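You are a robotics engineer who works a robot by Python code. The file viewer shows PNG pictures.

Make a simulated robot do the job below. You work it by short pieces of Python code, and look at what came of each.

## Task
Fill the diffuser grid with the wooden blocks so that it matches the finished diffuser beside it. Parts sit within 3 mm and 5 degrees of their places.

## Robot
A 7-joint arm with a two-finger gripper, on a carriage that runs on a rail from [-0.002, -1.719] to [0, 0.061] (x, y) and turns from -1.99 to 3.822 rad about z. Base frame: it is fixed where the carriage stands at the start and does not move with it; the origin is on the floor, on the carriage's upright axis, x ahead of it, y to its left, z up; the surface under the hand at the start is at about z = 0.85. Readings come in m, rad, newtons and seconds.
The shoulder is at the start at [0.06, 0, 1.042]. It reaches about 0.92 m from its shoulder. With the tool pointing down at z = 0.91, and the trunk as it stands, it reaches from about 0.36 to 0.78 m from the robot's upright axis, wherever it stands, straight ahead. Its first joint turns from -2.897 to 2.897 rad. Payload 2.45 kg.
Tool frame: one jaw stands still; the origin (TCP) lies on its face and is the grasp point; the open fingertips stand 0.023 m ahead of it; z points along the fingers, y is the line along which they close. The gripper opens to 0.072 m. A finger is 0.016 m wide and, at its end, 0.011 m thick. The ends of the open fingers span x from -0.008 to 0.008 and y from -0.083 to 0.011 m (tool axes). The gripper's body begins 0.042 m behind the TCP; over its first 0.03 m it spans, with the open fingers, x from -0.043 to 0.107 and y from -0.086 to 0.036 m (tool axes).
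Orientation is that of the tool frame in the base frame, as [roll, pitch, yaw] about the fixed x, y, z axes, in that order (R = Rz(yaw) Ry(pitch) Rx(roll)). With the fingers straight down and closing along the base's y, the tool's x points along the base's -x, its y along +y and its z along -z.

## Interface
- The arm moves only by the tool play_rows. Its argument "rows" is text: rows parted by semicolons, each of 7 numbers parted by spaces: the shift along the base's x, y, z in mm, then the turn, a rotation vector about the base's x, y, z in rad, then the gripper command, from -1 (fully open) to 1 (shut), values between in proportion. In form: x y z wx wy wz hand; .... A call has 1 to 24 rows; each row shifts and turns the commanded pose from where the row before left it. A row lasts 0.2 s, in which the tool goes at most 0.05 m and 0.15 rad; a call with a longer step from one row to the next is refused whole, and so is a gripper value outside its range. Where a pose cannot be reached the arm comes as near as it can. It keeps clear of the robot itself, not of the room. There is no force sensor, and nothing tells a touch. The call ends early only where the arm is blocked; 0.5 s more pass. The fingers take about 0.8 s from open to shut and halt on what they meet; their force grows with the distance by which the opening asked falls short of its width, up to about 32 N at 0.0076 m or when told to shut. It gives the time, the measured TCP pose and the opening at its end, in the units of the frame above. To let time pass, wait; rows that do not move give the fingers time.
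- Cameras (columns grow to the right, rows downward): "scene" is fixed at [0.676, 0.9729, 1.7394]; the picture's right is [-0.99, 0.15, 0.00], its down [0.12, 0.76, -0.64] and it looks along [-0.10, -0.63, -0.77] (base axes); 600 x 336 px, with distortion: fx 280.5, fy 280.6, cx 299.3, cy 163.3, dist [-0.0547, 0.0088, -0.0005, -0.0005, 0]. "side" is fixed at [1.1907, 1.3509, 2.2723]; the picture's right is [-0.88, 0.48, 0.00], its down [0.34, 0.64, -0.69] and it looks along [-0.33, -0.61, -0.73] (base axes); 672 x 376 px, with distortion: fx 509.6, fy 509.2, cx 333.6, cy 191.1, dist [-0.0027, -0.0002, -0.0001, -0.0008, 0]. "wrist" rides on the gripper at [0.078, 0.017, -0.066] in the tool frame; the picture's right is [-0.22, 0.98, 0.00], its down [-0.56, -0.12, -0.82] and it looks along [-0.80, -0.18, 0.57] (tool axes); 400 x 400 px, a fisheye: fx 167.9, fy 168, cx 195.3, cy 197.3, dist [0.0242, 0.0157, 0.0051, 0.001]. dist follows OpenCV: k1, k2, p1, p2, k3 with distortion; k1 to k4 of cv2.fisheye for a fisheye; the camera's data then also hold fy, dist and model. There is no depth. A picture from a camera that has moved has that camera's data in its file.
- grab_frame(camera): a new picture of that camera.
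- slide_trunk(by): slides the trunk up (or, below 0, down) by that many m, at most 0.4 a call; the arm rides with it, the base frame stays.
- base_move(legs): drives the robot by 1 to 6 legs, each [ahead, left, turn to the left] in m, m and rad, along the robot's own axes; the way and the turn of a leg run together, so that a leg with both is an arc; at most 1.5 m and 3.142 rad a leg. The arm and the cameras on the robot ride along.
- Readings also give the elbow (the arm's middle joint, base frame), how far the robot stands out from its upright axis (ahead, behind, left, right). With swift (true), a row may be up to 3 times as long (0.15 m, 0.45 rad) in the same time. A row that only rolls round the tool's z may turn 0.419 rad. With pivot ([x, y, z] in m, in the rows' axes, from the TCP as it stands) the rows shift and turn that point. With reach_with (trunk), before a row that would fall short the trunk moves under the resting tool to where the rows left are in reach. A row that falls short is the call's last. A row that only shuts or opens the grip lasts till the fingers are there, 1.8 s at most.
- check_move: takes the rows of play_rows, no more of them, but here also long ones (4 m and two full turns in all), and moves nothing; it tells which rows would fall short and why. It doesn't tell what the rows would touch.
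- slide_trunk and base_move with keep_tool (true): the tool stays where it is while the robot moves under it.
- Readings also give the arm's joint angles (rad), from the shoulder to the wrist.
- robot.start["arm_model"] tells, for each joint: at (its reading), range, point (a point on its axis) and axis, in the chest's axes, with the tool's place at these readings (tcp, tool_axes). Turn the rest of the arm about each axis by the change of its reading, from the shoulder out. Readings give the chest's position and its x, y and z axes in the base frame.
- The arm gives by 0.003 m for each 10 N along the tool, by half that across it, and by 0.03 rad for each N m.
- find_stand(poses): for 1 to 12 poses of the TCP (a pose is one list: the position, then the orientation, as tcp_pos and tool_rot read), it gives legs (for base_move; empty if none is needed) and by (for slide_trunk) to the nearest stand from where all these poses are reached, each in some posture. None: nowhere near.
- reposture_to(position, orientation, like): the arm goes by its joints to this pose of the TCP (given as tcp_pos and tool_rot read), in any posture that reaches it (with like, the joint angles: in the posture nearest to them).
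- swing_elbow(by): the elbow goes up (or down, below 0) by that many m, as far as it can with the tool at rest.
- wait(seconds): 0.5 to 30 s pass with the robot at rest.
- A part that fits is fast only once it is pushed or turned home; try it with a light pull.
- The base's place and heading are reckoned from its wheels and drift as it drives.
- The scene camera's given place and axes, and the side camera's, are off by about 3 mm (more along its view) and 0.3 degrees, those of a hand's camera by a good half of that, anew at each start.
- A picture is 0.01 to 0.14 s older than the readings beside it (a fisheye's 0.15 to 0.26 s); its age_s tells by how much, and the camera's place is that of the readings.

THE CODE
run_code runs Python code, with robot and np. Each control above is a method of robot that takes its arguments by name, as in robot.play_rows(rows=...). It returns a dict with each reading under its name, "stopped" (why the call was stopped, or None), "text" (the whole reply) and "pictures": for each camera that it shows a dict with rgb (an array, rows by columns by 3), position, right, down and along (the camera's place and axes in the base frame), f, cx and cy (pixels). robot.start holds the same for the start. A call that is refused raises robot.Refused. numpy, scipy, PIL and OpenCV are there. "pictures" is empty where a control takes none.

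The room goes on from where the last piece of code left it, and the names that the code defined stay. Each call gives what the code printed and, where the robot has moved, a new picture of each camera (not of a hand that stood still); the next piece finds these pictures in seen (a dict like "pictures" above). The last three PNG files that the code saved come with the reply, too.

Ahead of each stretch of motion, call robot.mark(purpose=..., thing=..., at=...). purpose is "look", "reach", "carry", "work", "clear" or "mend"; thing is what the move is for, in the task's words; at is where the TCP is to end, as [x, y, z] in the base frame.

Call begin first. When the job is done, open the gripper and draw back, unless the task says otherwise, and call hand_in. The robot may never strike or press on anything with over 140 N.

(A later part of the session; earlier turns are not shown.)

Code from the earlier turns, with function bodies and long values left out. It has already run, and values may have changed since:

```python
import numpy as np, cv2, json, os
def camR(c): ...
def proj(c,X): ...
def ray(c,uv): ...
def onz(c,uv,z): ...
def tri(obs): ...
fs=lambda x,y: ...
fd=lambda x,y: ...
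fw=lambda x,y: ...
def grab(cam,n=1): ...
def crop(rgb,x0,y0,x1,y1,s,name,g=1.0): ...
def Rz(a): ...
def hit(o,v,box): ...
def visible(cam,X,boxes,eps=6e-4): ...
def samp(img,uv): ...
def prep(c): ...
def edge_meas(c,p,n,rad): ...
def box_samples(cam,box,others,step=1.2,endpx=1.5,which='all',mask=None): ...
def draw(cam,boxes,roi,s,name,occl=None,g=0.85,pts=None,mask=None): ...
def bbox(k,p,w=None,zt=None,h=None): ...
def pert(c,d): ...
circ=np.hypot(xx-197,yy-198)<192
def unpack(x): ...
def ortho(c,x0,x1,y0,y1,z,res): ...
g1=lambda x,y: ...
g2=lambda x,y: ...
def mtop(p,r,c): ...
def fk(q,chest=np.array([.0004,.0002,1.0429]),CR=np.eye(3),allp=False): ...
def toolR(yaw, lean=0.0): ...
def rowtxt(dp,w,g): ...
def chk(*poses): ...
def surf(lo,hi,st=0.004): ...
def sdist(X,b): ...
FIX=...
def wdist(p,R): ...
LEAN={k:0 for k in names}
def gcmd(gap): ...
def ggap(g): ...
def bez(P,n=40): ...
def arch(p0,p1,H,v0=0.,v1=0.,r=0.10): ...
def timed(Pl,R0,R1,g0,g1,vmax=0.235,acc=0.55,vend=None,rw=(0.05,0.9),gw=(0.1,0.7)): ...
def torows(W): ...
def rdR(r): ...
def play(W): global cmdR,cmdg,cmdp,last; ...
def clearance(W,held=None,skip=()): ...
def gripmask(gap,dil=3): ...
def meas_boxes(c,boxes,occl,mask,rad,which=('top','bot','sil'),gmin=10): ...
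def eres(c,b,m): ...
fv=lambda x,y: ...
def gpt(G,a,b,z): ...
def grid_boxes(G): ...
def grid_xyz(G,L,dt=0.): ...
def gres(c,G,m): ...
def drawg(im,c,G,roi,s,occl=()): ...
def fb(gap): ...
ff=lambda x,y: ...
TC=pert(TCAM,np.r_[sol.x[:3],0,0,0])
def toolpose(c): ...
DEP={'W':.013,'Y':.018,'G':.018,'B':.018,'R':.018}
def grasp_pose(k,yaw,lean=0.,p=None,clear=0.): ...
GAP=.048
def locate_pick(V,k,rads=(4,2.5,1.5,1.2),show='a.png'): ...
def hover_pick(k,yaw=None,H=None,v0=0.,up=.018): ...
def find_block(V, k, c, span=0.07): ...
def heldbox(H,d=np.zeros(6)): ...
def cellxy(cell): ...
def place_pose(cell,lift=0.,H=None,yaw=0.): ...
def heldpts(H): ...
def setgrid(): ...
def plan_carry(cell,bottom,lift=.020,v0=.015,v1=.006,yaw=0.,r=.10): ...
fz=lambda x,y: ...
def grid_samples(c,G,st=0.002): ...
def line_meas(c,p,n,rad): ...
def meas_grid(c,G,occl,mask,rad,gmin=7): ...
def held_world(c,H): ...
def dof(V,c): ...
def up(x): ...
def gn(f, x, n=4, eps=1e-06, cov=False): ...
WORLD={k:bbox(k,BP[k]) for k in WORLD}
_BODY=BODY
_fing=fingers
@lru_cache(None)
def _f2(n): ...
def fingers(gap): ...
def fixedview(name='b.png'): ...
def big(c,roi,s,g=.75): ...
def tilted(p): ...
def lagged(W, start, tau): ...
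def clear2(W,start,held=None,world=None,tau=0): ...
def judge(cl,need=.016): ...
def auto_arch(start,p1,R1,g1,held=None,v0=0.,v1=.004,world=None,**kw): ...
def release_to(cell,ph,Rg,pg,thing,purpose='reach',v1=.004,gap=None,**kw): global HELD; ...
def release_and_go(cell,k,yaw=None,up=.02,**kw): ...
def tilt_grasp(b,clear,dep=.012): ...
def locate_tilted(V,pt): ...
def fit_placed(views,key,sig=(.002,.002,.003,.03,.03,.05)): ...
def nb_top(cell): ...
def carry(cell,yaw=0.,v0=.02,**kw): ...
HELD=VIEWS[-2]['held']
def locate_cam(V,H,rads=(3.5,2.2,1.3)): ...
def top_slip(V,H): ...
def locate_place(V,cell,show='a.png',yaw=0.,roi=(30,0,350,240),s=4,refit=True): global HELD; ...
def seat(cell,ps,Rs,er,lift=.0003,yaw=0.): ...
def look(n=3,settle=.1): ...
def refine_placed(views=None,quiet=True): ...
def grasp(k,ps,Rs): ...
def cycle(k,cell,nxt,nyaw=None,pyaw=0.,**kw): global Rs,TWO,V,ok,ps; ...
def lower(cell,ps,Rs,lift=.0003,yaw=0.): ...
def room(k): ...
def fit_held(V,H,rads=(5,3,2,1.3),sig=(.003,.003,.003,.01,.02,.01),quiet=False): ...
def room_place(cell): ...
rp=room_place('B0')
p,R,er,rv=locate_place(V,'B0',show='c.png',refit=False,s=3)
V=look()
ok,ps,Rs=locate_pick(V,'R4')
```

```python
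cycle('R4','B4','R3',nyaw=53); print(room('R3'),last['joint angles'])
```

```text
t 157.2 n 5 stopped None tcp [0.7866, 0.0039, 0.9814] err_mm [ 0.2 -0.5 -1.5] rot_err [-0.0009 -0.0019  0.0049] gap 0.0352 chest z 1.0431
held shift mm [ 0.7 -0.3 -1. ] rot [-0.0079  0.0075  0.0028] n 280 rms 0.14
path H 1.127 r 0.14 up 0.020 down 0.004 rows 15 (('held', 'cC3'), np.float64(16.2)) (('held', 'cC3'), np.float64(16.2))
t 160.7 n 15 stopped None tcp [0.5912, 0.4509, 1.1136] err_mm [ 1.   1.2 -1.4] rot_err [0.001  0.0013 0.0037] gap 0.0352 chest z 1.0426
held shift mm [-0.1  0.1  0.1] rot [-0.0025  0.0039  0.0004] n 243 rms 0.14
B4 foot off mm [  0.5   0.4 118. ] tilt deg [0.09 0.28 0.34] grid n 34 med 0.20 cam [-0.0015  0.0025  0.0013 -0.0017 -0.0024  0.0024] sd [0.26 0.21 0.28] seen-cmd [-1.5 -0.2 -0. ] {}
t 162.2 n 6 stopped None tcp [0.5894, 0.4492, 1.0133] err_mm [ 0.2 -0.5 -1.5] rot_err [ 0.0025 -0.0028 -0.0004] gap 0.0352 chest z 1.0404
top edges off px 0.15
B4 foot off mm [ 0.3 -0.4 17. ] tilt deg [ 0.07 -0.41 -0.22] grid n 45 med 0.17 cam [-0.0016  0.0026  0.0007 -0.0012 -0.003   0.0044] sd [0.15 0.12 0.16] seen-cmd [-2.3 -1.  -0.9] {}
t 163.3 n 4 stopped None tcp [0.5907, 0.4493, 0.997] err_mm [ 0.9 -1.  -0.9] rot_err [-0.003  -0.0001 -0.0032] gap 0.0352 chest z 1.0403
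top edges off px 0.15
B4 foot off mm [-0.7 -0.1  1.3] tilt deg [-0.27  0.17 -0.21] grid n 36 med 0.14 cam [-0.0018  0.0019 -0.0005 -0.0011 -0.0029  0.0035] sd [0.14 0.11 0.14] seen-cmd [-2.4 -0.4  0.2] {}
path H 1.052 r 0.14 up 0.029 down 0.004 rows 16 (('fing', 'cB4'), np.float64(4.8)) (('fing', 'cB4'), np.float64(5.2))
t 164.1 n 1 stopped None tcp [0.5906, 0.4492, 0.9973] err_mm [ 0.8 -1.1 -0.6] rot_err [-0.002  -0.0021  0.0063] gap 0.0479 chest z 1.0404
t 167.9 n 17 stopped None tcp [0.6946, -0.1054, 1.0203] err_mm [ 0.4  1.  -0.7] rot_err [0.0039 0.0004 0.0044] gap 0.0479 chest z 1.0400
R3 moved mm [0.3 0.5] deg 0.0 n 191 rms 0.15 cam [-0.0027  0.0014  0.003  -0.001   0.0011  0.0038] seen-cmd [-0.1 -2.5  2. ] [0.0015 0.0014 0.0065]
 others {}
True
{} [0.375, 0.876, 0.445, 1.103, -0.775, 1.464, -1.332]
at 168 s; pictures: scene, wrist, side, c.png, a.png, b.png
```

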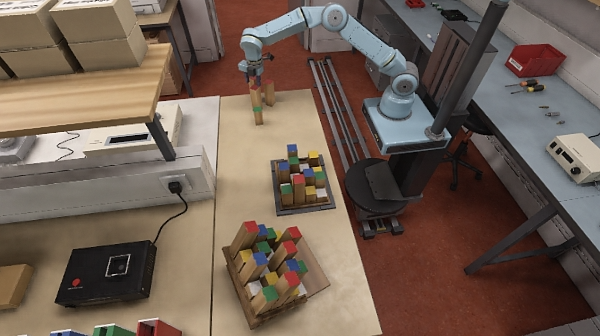

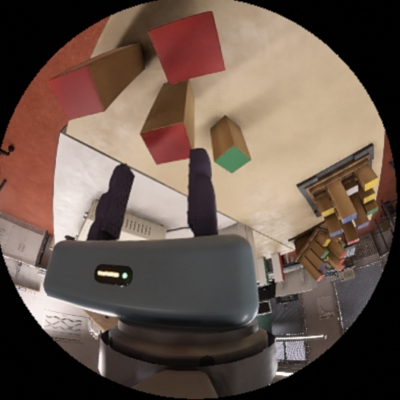

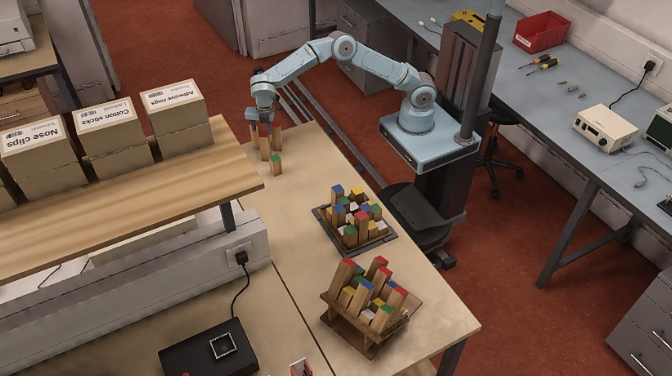

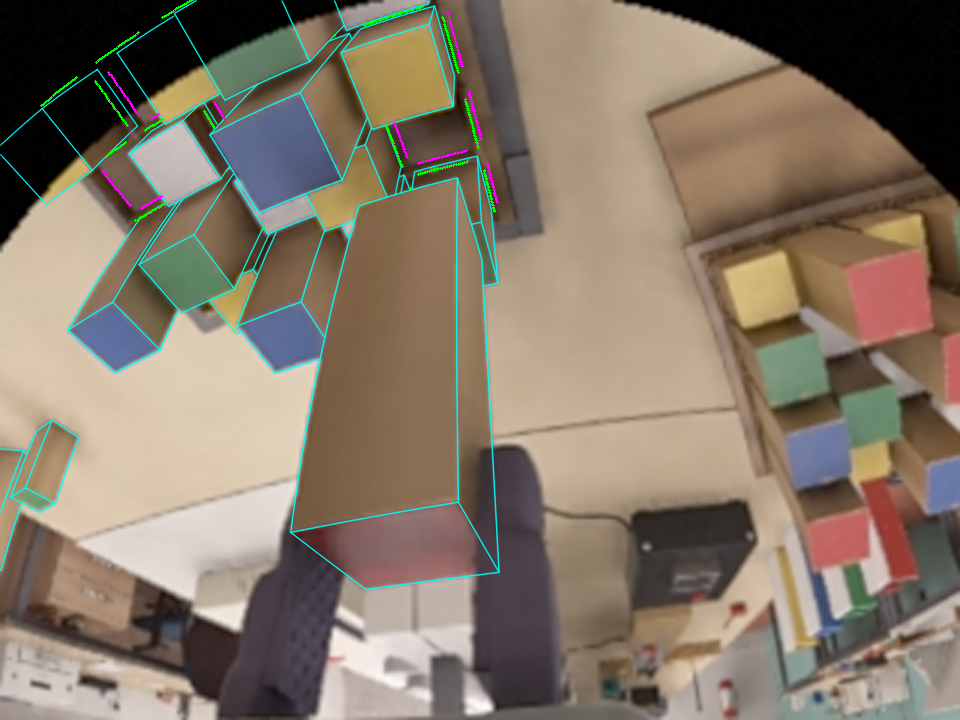

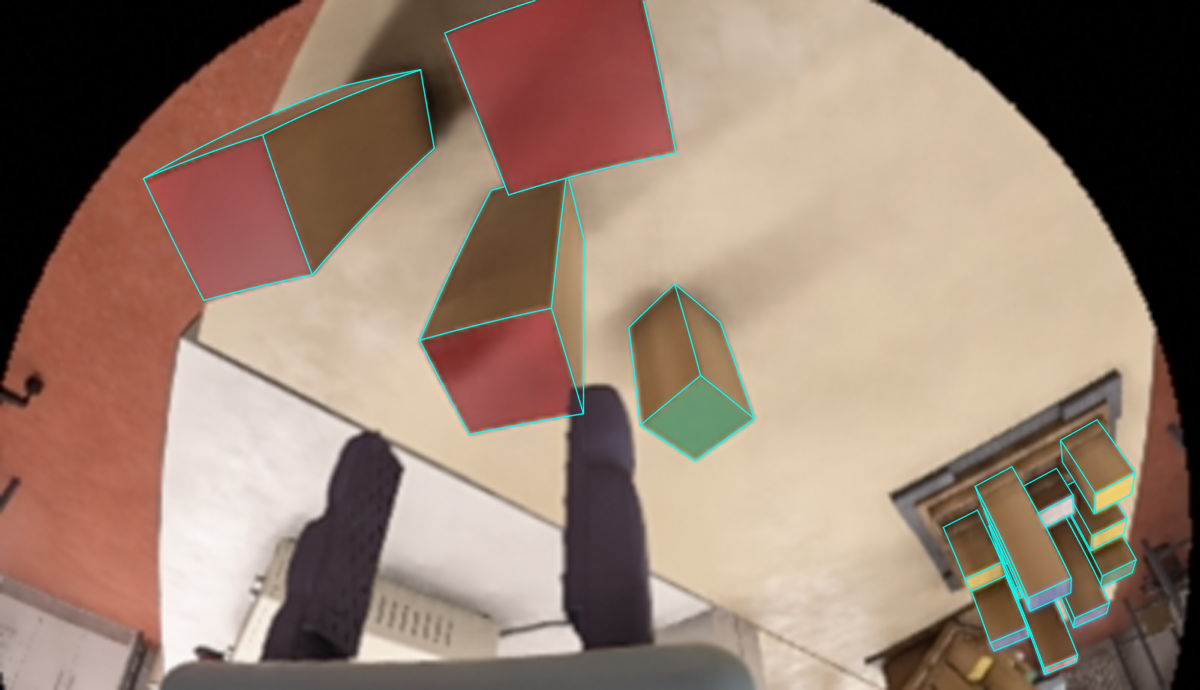

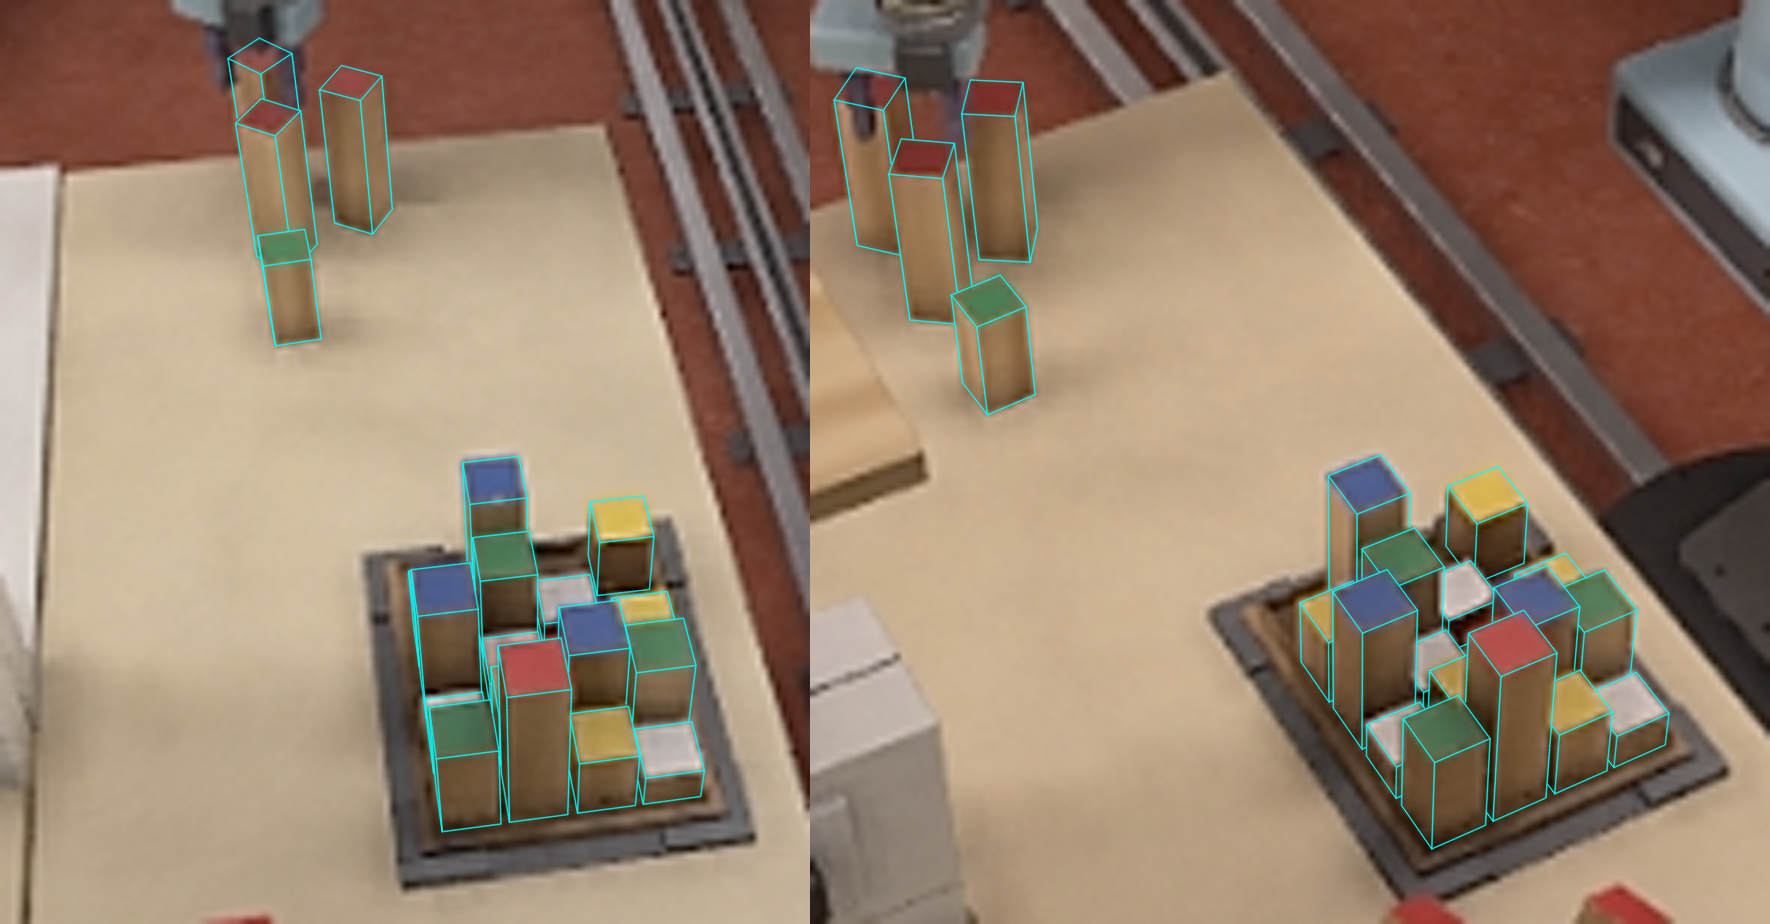

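```python
cycle('R3','A0','G2'); print(room('G2'),last['joint angles'])
```

```text
t 169.7 n 5 stopped None tcp [0.6975, -0.1063, 0.9813] err_mm [ 1.2  0.3 -1.9] rot_err [-0.003   0.0003  0.0005] gap 0.0352 chest z 1.0400
held shift mm [-0.6 -0.7 -0.7] rot [-0.0063  0.0022  0.0029] n 189 rms 0.11
path H 1.128 r 0.14 up 0.020 down 0.004 rows 13 (('held', 'cB0'), np.float64(15.0)) (('held', 'cB0'), np.float64(15.0))
t 172.8 n 13 stopped None tcp [0.6331, 0.2876, 1.1142] err_mm [-0.4  2.  -2.2] rot_err [-0.0022  0.0002  0.0045] gap 0.0352 chest z 1.0418
held shift mm [ 0.  0. -0.] rot [-0.     -0.0005  0.0003] n 236 rms 0.10
A0 foot off mm [  1.4  -0.5 117.2] tilt deg [-0.26  0.01  0.51] grid n 50 med 0.11 cam [-0.0003  0.0018  0.0006 -0.0026 -0.0004  0.005 ] sd [0.27 0.21 0.18] seen-cmd [-0.9 -0.3 -1. ] {}
t 174.4 n 6 stopped None tcp [0.6327, 0.2859, 1.015] err_mm [-0.   0.2 -1.7] rot_err [0.0013 0.0014 0.0023] gap 0.0352 chest z 1.0425
top edges off px 0.11
A0 foot off mm [-0.1  0.2 17.1] tilt deg [ 0.1  -0.07 -0.17] grid n 97 med 0.12 cam [-0.0008  0.0027 -0.0008 -0.0013 -0.003   0.0042] sd [0.14 0.1  0.08] seen-cmd [-1.5 -0.5 -1.3] {}
t 175.4 n 4 stopped None tcp [0.6332, 0.2862, 0.997] err_mm [ 0.3  0.5 -2.6] rot_err [0.0011 0.0001 0.0002] gap 0.0352 chest z 1.0425
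top edges off px 0.12
A0 foot off mm [-0.   0.2  1.9] tilt deg [ 0.11 -0.15 -0.14] grid n 104 med 0.14 cam [-0.0004  0.0015  0.0006 -0.0009 -0.0034  0.0057] sd [0.11 0.09 0.07] seen-cmd [-1.9 -0.5  0.6] {}
path H 1.044 r 0.14 up 0.033 down 0.004 rows 10 (('fing', 'cA0'), np.float64(5.1)) (('fing', 'cA0'), np.float64(5.1))
t 176.0 n 1 stopped None tcp [0.6331, 0.2862, 0.9971] err_mm [ 0.2  0.5 -2.5] rot_err [0.0031 0.0001 0.0002] gap 0.0480 chest z 1.0425
t 178.6 n 11 stopped None tcp [0.7106, -0.0038, 0.9696] err_mm [ 0.4 -0.6 -1.2] rot_err [ 0.0007 -0.001  -0.002 ] gap 0.0480 chest z 1.0420
G2 moved mm [ 0.2 -0. ] deg -0.9 n 194 rms 0.10 cam [ 0.0003  0.002   0.0004  0.0016 -0.0013  0.0031] seen-cmd [-0.3 -2.4 -0.1] [-0.0001 -0.0025 -0.0002]
 others {}
True
{} [0.15, 0.923, 0.3, 1.129, -0.635, 1.323, -0.284]
at 179 s; pictures: scene, wrist, side, c.png, a.png, b.png
```

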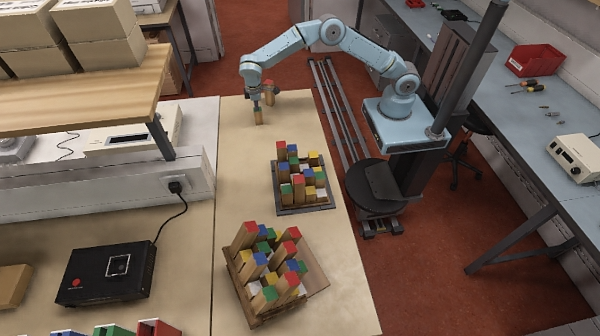

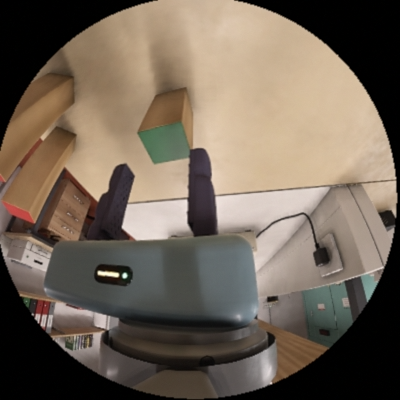

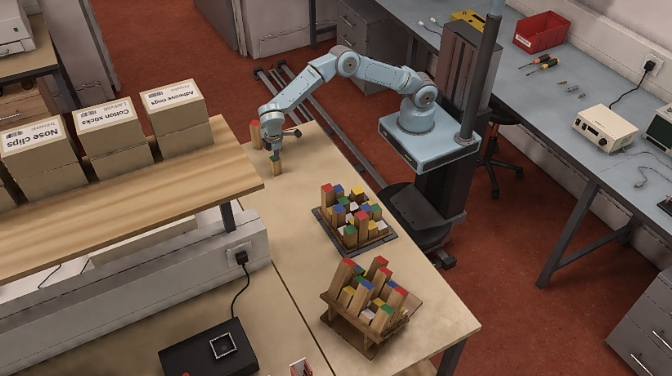

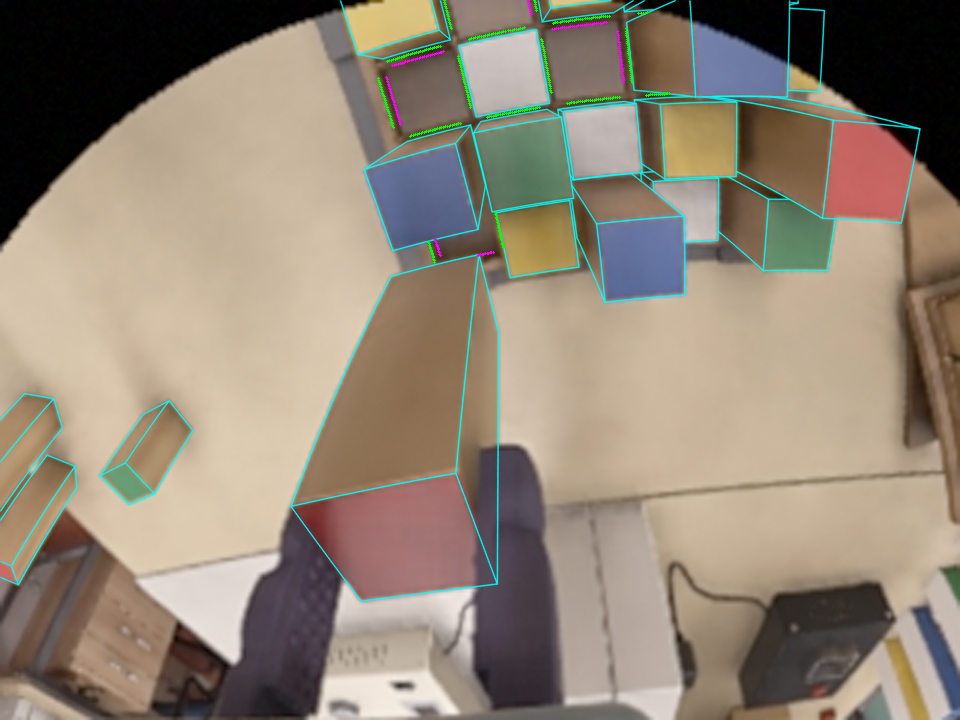

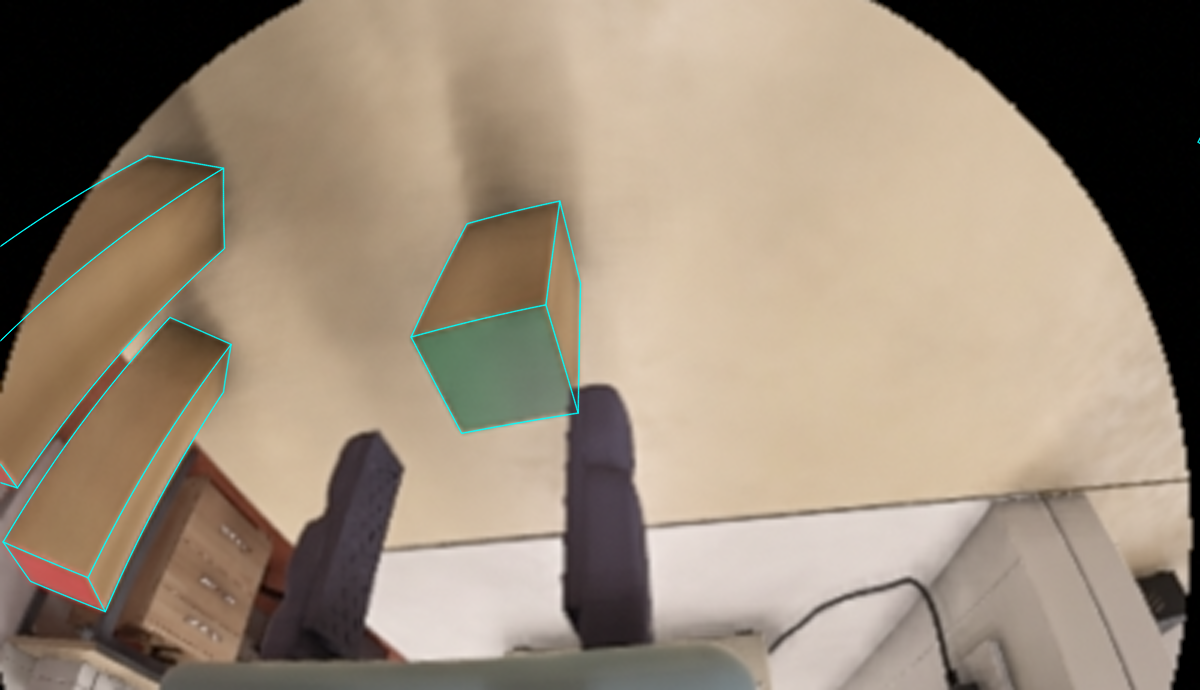

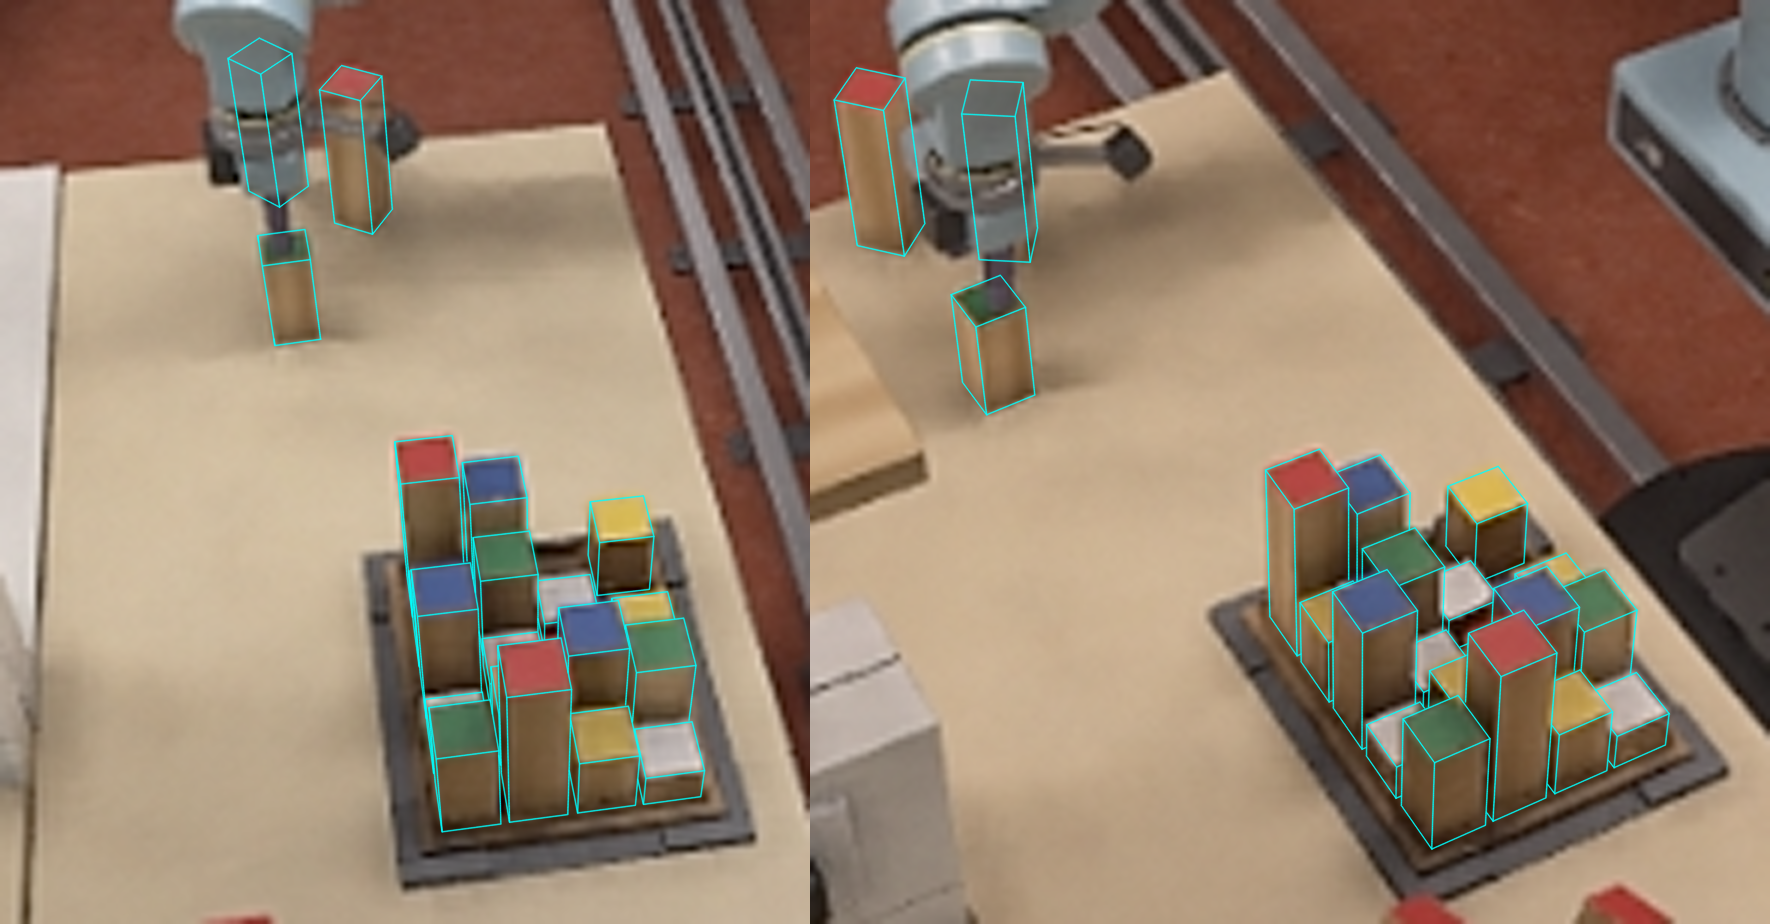

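```python
cycle('G2','C0','R2'); print(room('R2'),last['joint angles'])
```

```text
t 180.2 n 5 stopped None tcp [0.7093, -0.0059, 0.9334] err_mm [ 0.1  0.1 -0.7] rot_err [ 0.0032  0.0027 -0.0028] gap 0.0349 chest z 1.0419
held shift mm [-0.1 -0.6 -0.6] rot [-0.0028 -0.0015 -0.0024] n 203 rms 0.08
path H 1.078 r 0.14 up 0.020 down 0.004 rows 12 (('held', 'cB0'), np.float64(16.5)) (('held', 'cB0'), np.float64(15.2))
t 183.1 n 12 stopped None tcp [0.5529, 0.2864, 1.0656] err_mm [ 0.6  1.1 -0.7] rot_err [ 0.0022  0.0015 -0.0004] gap 0.0349 chest z 1.0420
held shift mm [-0.2  0.1  0.2] rot [-0.0018  0.0021 -0.0009] n 222 rms 0.11
C0 foot off mm [  1.2  -0.8 116.9] tilt deg [0.02 0.2  0.31] grid n 92 med 0.09 cam [ 0.0005  0.0019 -0.0009 -0.0007 -0.0007  0.0029] sd [0.21 0.18 0.14] seen-cmd [-1.  -1.2 -1. ] {}
t 184.6 n 6 stopped None tcp [0.551, 0.2862, 0.9666] err_mm [-0.2  0.4 -0.2] rot_err [ 0.0016  0.0011 -0.    ] gap 0.0349 chest z 1.0420
top edges off px 0.17
C0 foot off mm [ 0.1  0.1 18.2] tilt deg [ 0.01 -0.08  0.02] grid n 195 med 0.13 cam [-0.0012  0.0021 -0.0001 -0.0035 -0.0007  0.0048] sd [0.09 0.09 0.08] seen-cmd [-1.5 -0.8 -0.2] {}
t 185.6 n 4 stopped None tcp [0.5516, 0.2866, 0.9475] err_mm [ 0.3  0.9 -1.3] rot_err [ 0.0017 -0.0003  0.0023] gap 0.0349 chest z 1.0420
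top edges off px 0.12
C0 foot off mm [-0.2  0.   1.8] tilt deg [-0.04 -0.02  0.04] grid n 174 med 0.14 cam [-0.0001  0.0021  0.0019 -0.0019 -0.0025  0.0058] sd [0.07 0.08 0.07] seen-cmd [-1.7 -0.7  1.4] {}
path H 1.033 r 0.14 up 0.053 down 0.004 rows 13 (('fing', 'cB0'), np.float64(16.3)) (('fing', 'cC0'), np.float64(4.9))
t 186.2 n 1 stopped None tcp [0.5515, 0.2856, 0.9473] err_mm [ 0.2 -0.1 -1.5] rot_err [ 0.0017 -0.0003  0.0003] gap 0.0480 chest z 1.0420
t 189.4 n 14 stopped None tcp [0.6604, -0.1356, 1.0211] err_mm [ 0.6 -0.9  0.1] rot_err [0.0014 0.0051 0.0024] gap 0.0480 chest z 1.0421
R2 moved mm [-0.5  0.5] deg 0.6 n 149 rms 0.09 cam [ 0.0011  0.0018  0.0003 -0.0025 -0.0019  0.0037] seen-cmd [-0.6  0.1 -0. ] [-0.0009  0.0059  0.0068]
 others {}
True
{} [0.314, 0.768, 0.173, 1.26, -0.506, 1.333, 0.061]
at 189 s; pictures: scene, wrist, side, c.png, a.png, b.png
```

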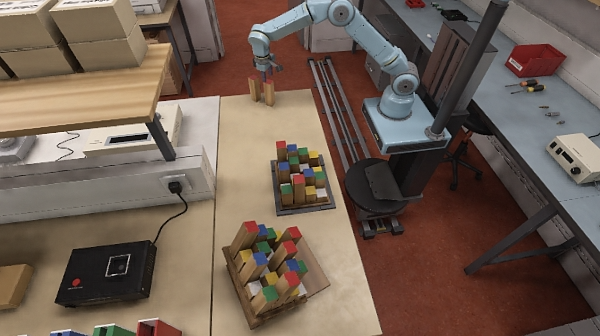

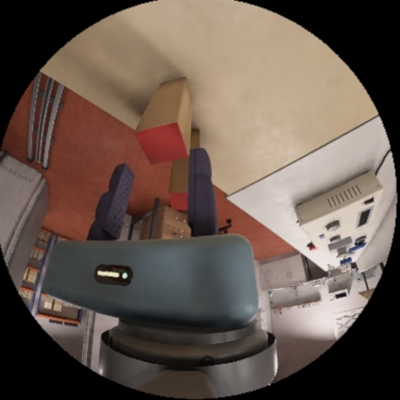

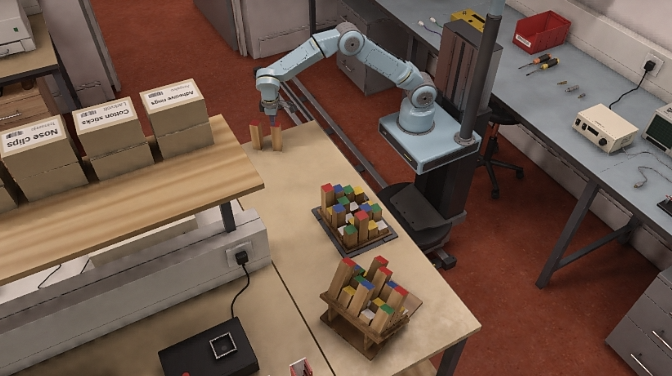

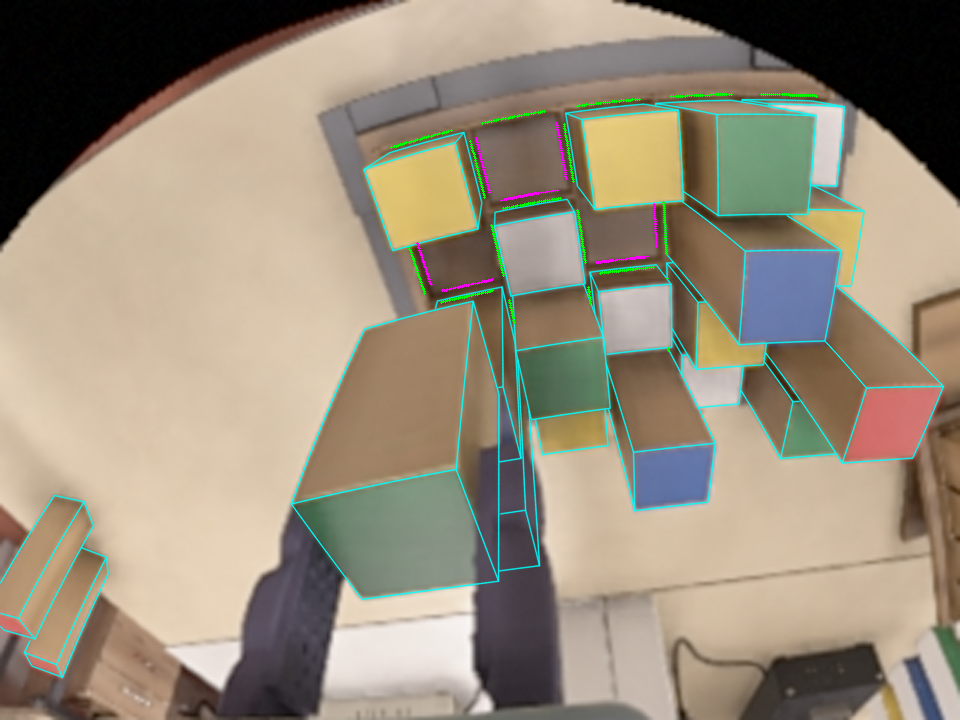

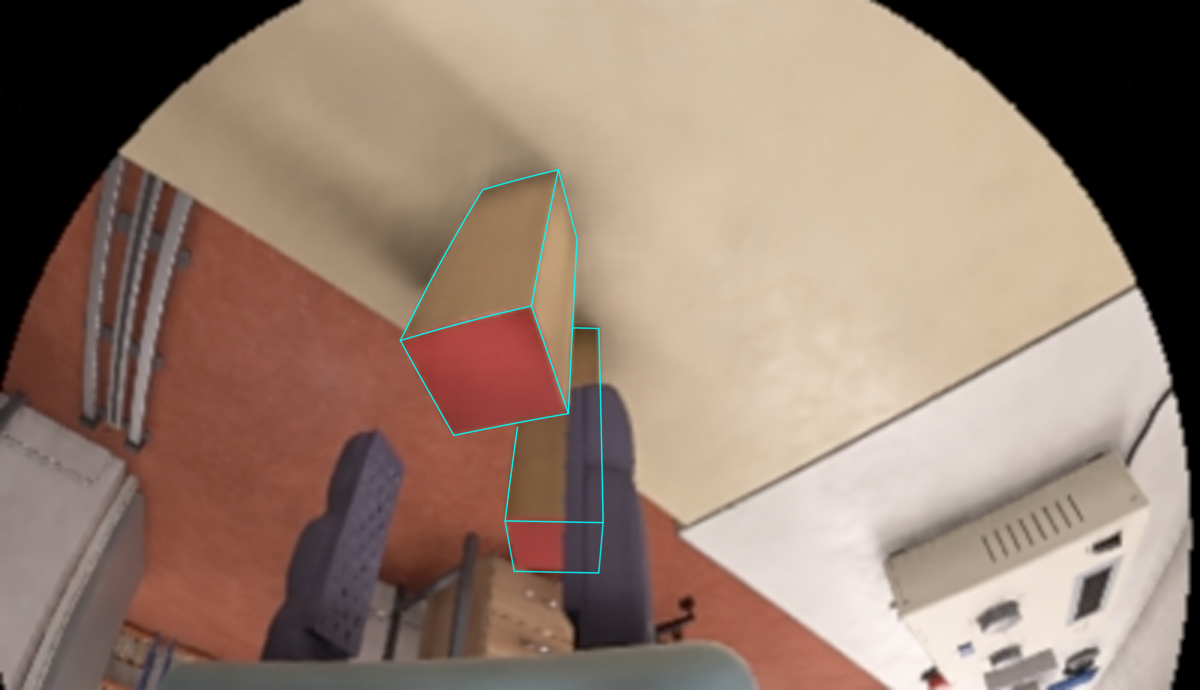

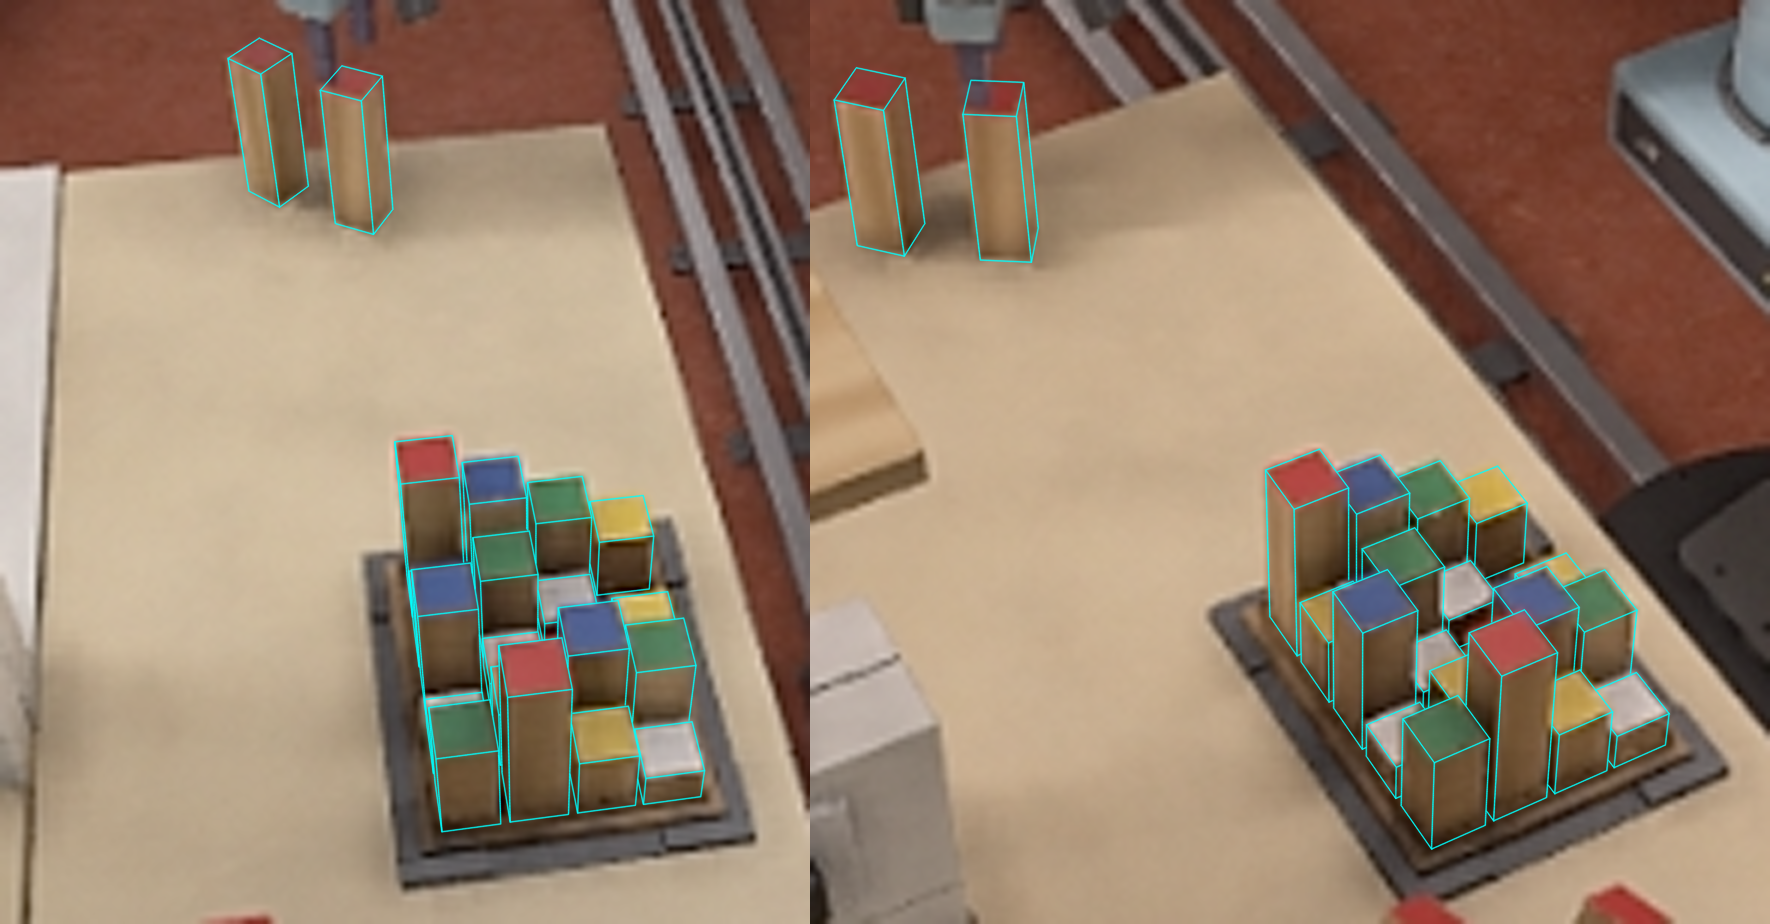

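```python
cycle('R2','C2','R1',nyaw=44); print(room('R1'),last['joint angles'])
```

```text
t 191.0 n 5 stopped None tcp [0.656, -0.1377, 0.9836] err_mm [ 1.1  1.  -0.7] rot_err [-0.0012  0.0025  0.0003] gap 0.0354 chest z 1.0421
held shift mm [ 0.1 -0.5 -1.1] rot [-0.005   0.0058  0.0009] n 166 rms 0.09
path H 1.128 r 0.14 up 0.020 down 0.004 rows 16 (('held', 'cC3'), np.float64(15.1)) (('held', 'cC3'), np.float64(15.1))
t 194.7 n 16 stopped None tcp [0.5523, 0.3684, 1.1155] err_mm [ 0.4  0.9 -0.5] rot_err [0.0024 0.0008 0.0005] gap 0.0354 chest z 1.0423
held shift mm [-0.2 -0.   0.5] rot [-0.0022  0.0029 -0.0006] n 239 rms 0.13
C2 foot off mm [1.000e-01 4.000e-01 1.177e+02] tilt deg [0.19 0.13 0.31] grid n 7 med 0.09 cam [ 0.0003  0.003   0.0001 -0.0006 -0.0013  0.005 ] sd [0.3  0.26 0.21] seen-cmd [-2.3 -0.3  0.1] {}
t 196.2 n 6 stopped None tcp [0.551, 0.3683, 1.0142] err_mm [-0.4  0.6 -2. ] rot_err [-0.0003  0.005   0.0059] gap 0.0354 chest z 1.0415
top edges off px 0.13
C2 foot off mm [ 0.1 -0.9 20.1] tilt deg [-0.25  0.1   0.35] grid n 157 med 0.26 cam [-0.0001  0.0006  0.0026 -0.0027 -0.0046  0.0062] sd [0.16 0.14 0.09] seen-cmd [-1.8 -0.7  2.1] {}
t 197.1 n 4 stopped None tcp [0.5517, 0.3695, 0.9967] err_mm [ 0.5  1.5 -0.1] rot_err [0.0003 0.0038 0.0058] gap 0.0354 chest z 1.0416
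top edges off px 0.16
C2 foot off mm [0.5 0.5 0.7] tilt deg [ 0.12 -0.06 -0.12] grid n 158 med 0.26 cam [-0.0003  0.0016  0.0014 -0.0018 -0.0035  0.0043] sd [0.13 0.12 0.08] seen-cmd [-1.4 -0.5  2.3] {}
path H 1.041 r 0.14 up 0.033 down 0.004 rows 16 (('fing', 'cC2'), np.float64(4.7)) (('fing', 'cC2'), np.float64(5.1))
t 197.7 n 1 stopped None tcp [0.5524, 0.3684, 0.9955] err_mm [ 1.2  0.4 -1.3] rot_err [0.0003 0.0038 0.0058] gap 0.0479 chest z 1.0415
t 201.5 n 17 stopped None tcp [0.699, -0.1858, 1.0207] err_mm [-0.7 -0.7 -0.3] rot_err [ 0.0016 -0.0026 -0.0002] gap 0.0479 chest z 1.0410
R1 moved mm [0.2 2.9] deg 0.8 n 202 rms 0.13 cam [-0.001   0.0044  0.     -0.0011 -0.0007  0.0057] seen-cmd [-1.7 -0.3 -0.3] [-0.0016 -0.0007  0.0034]
 others {}
True
{} [0.457, 0.942, 0.426, 0.958, -0.808, 1.552, -1.318]
at 202 s; pictures: scene, wrist, side, c.png, a.png, b.png
```

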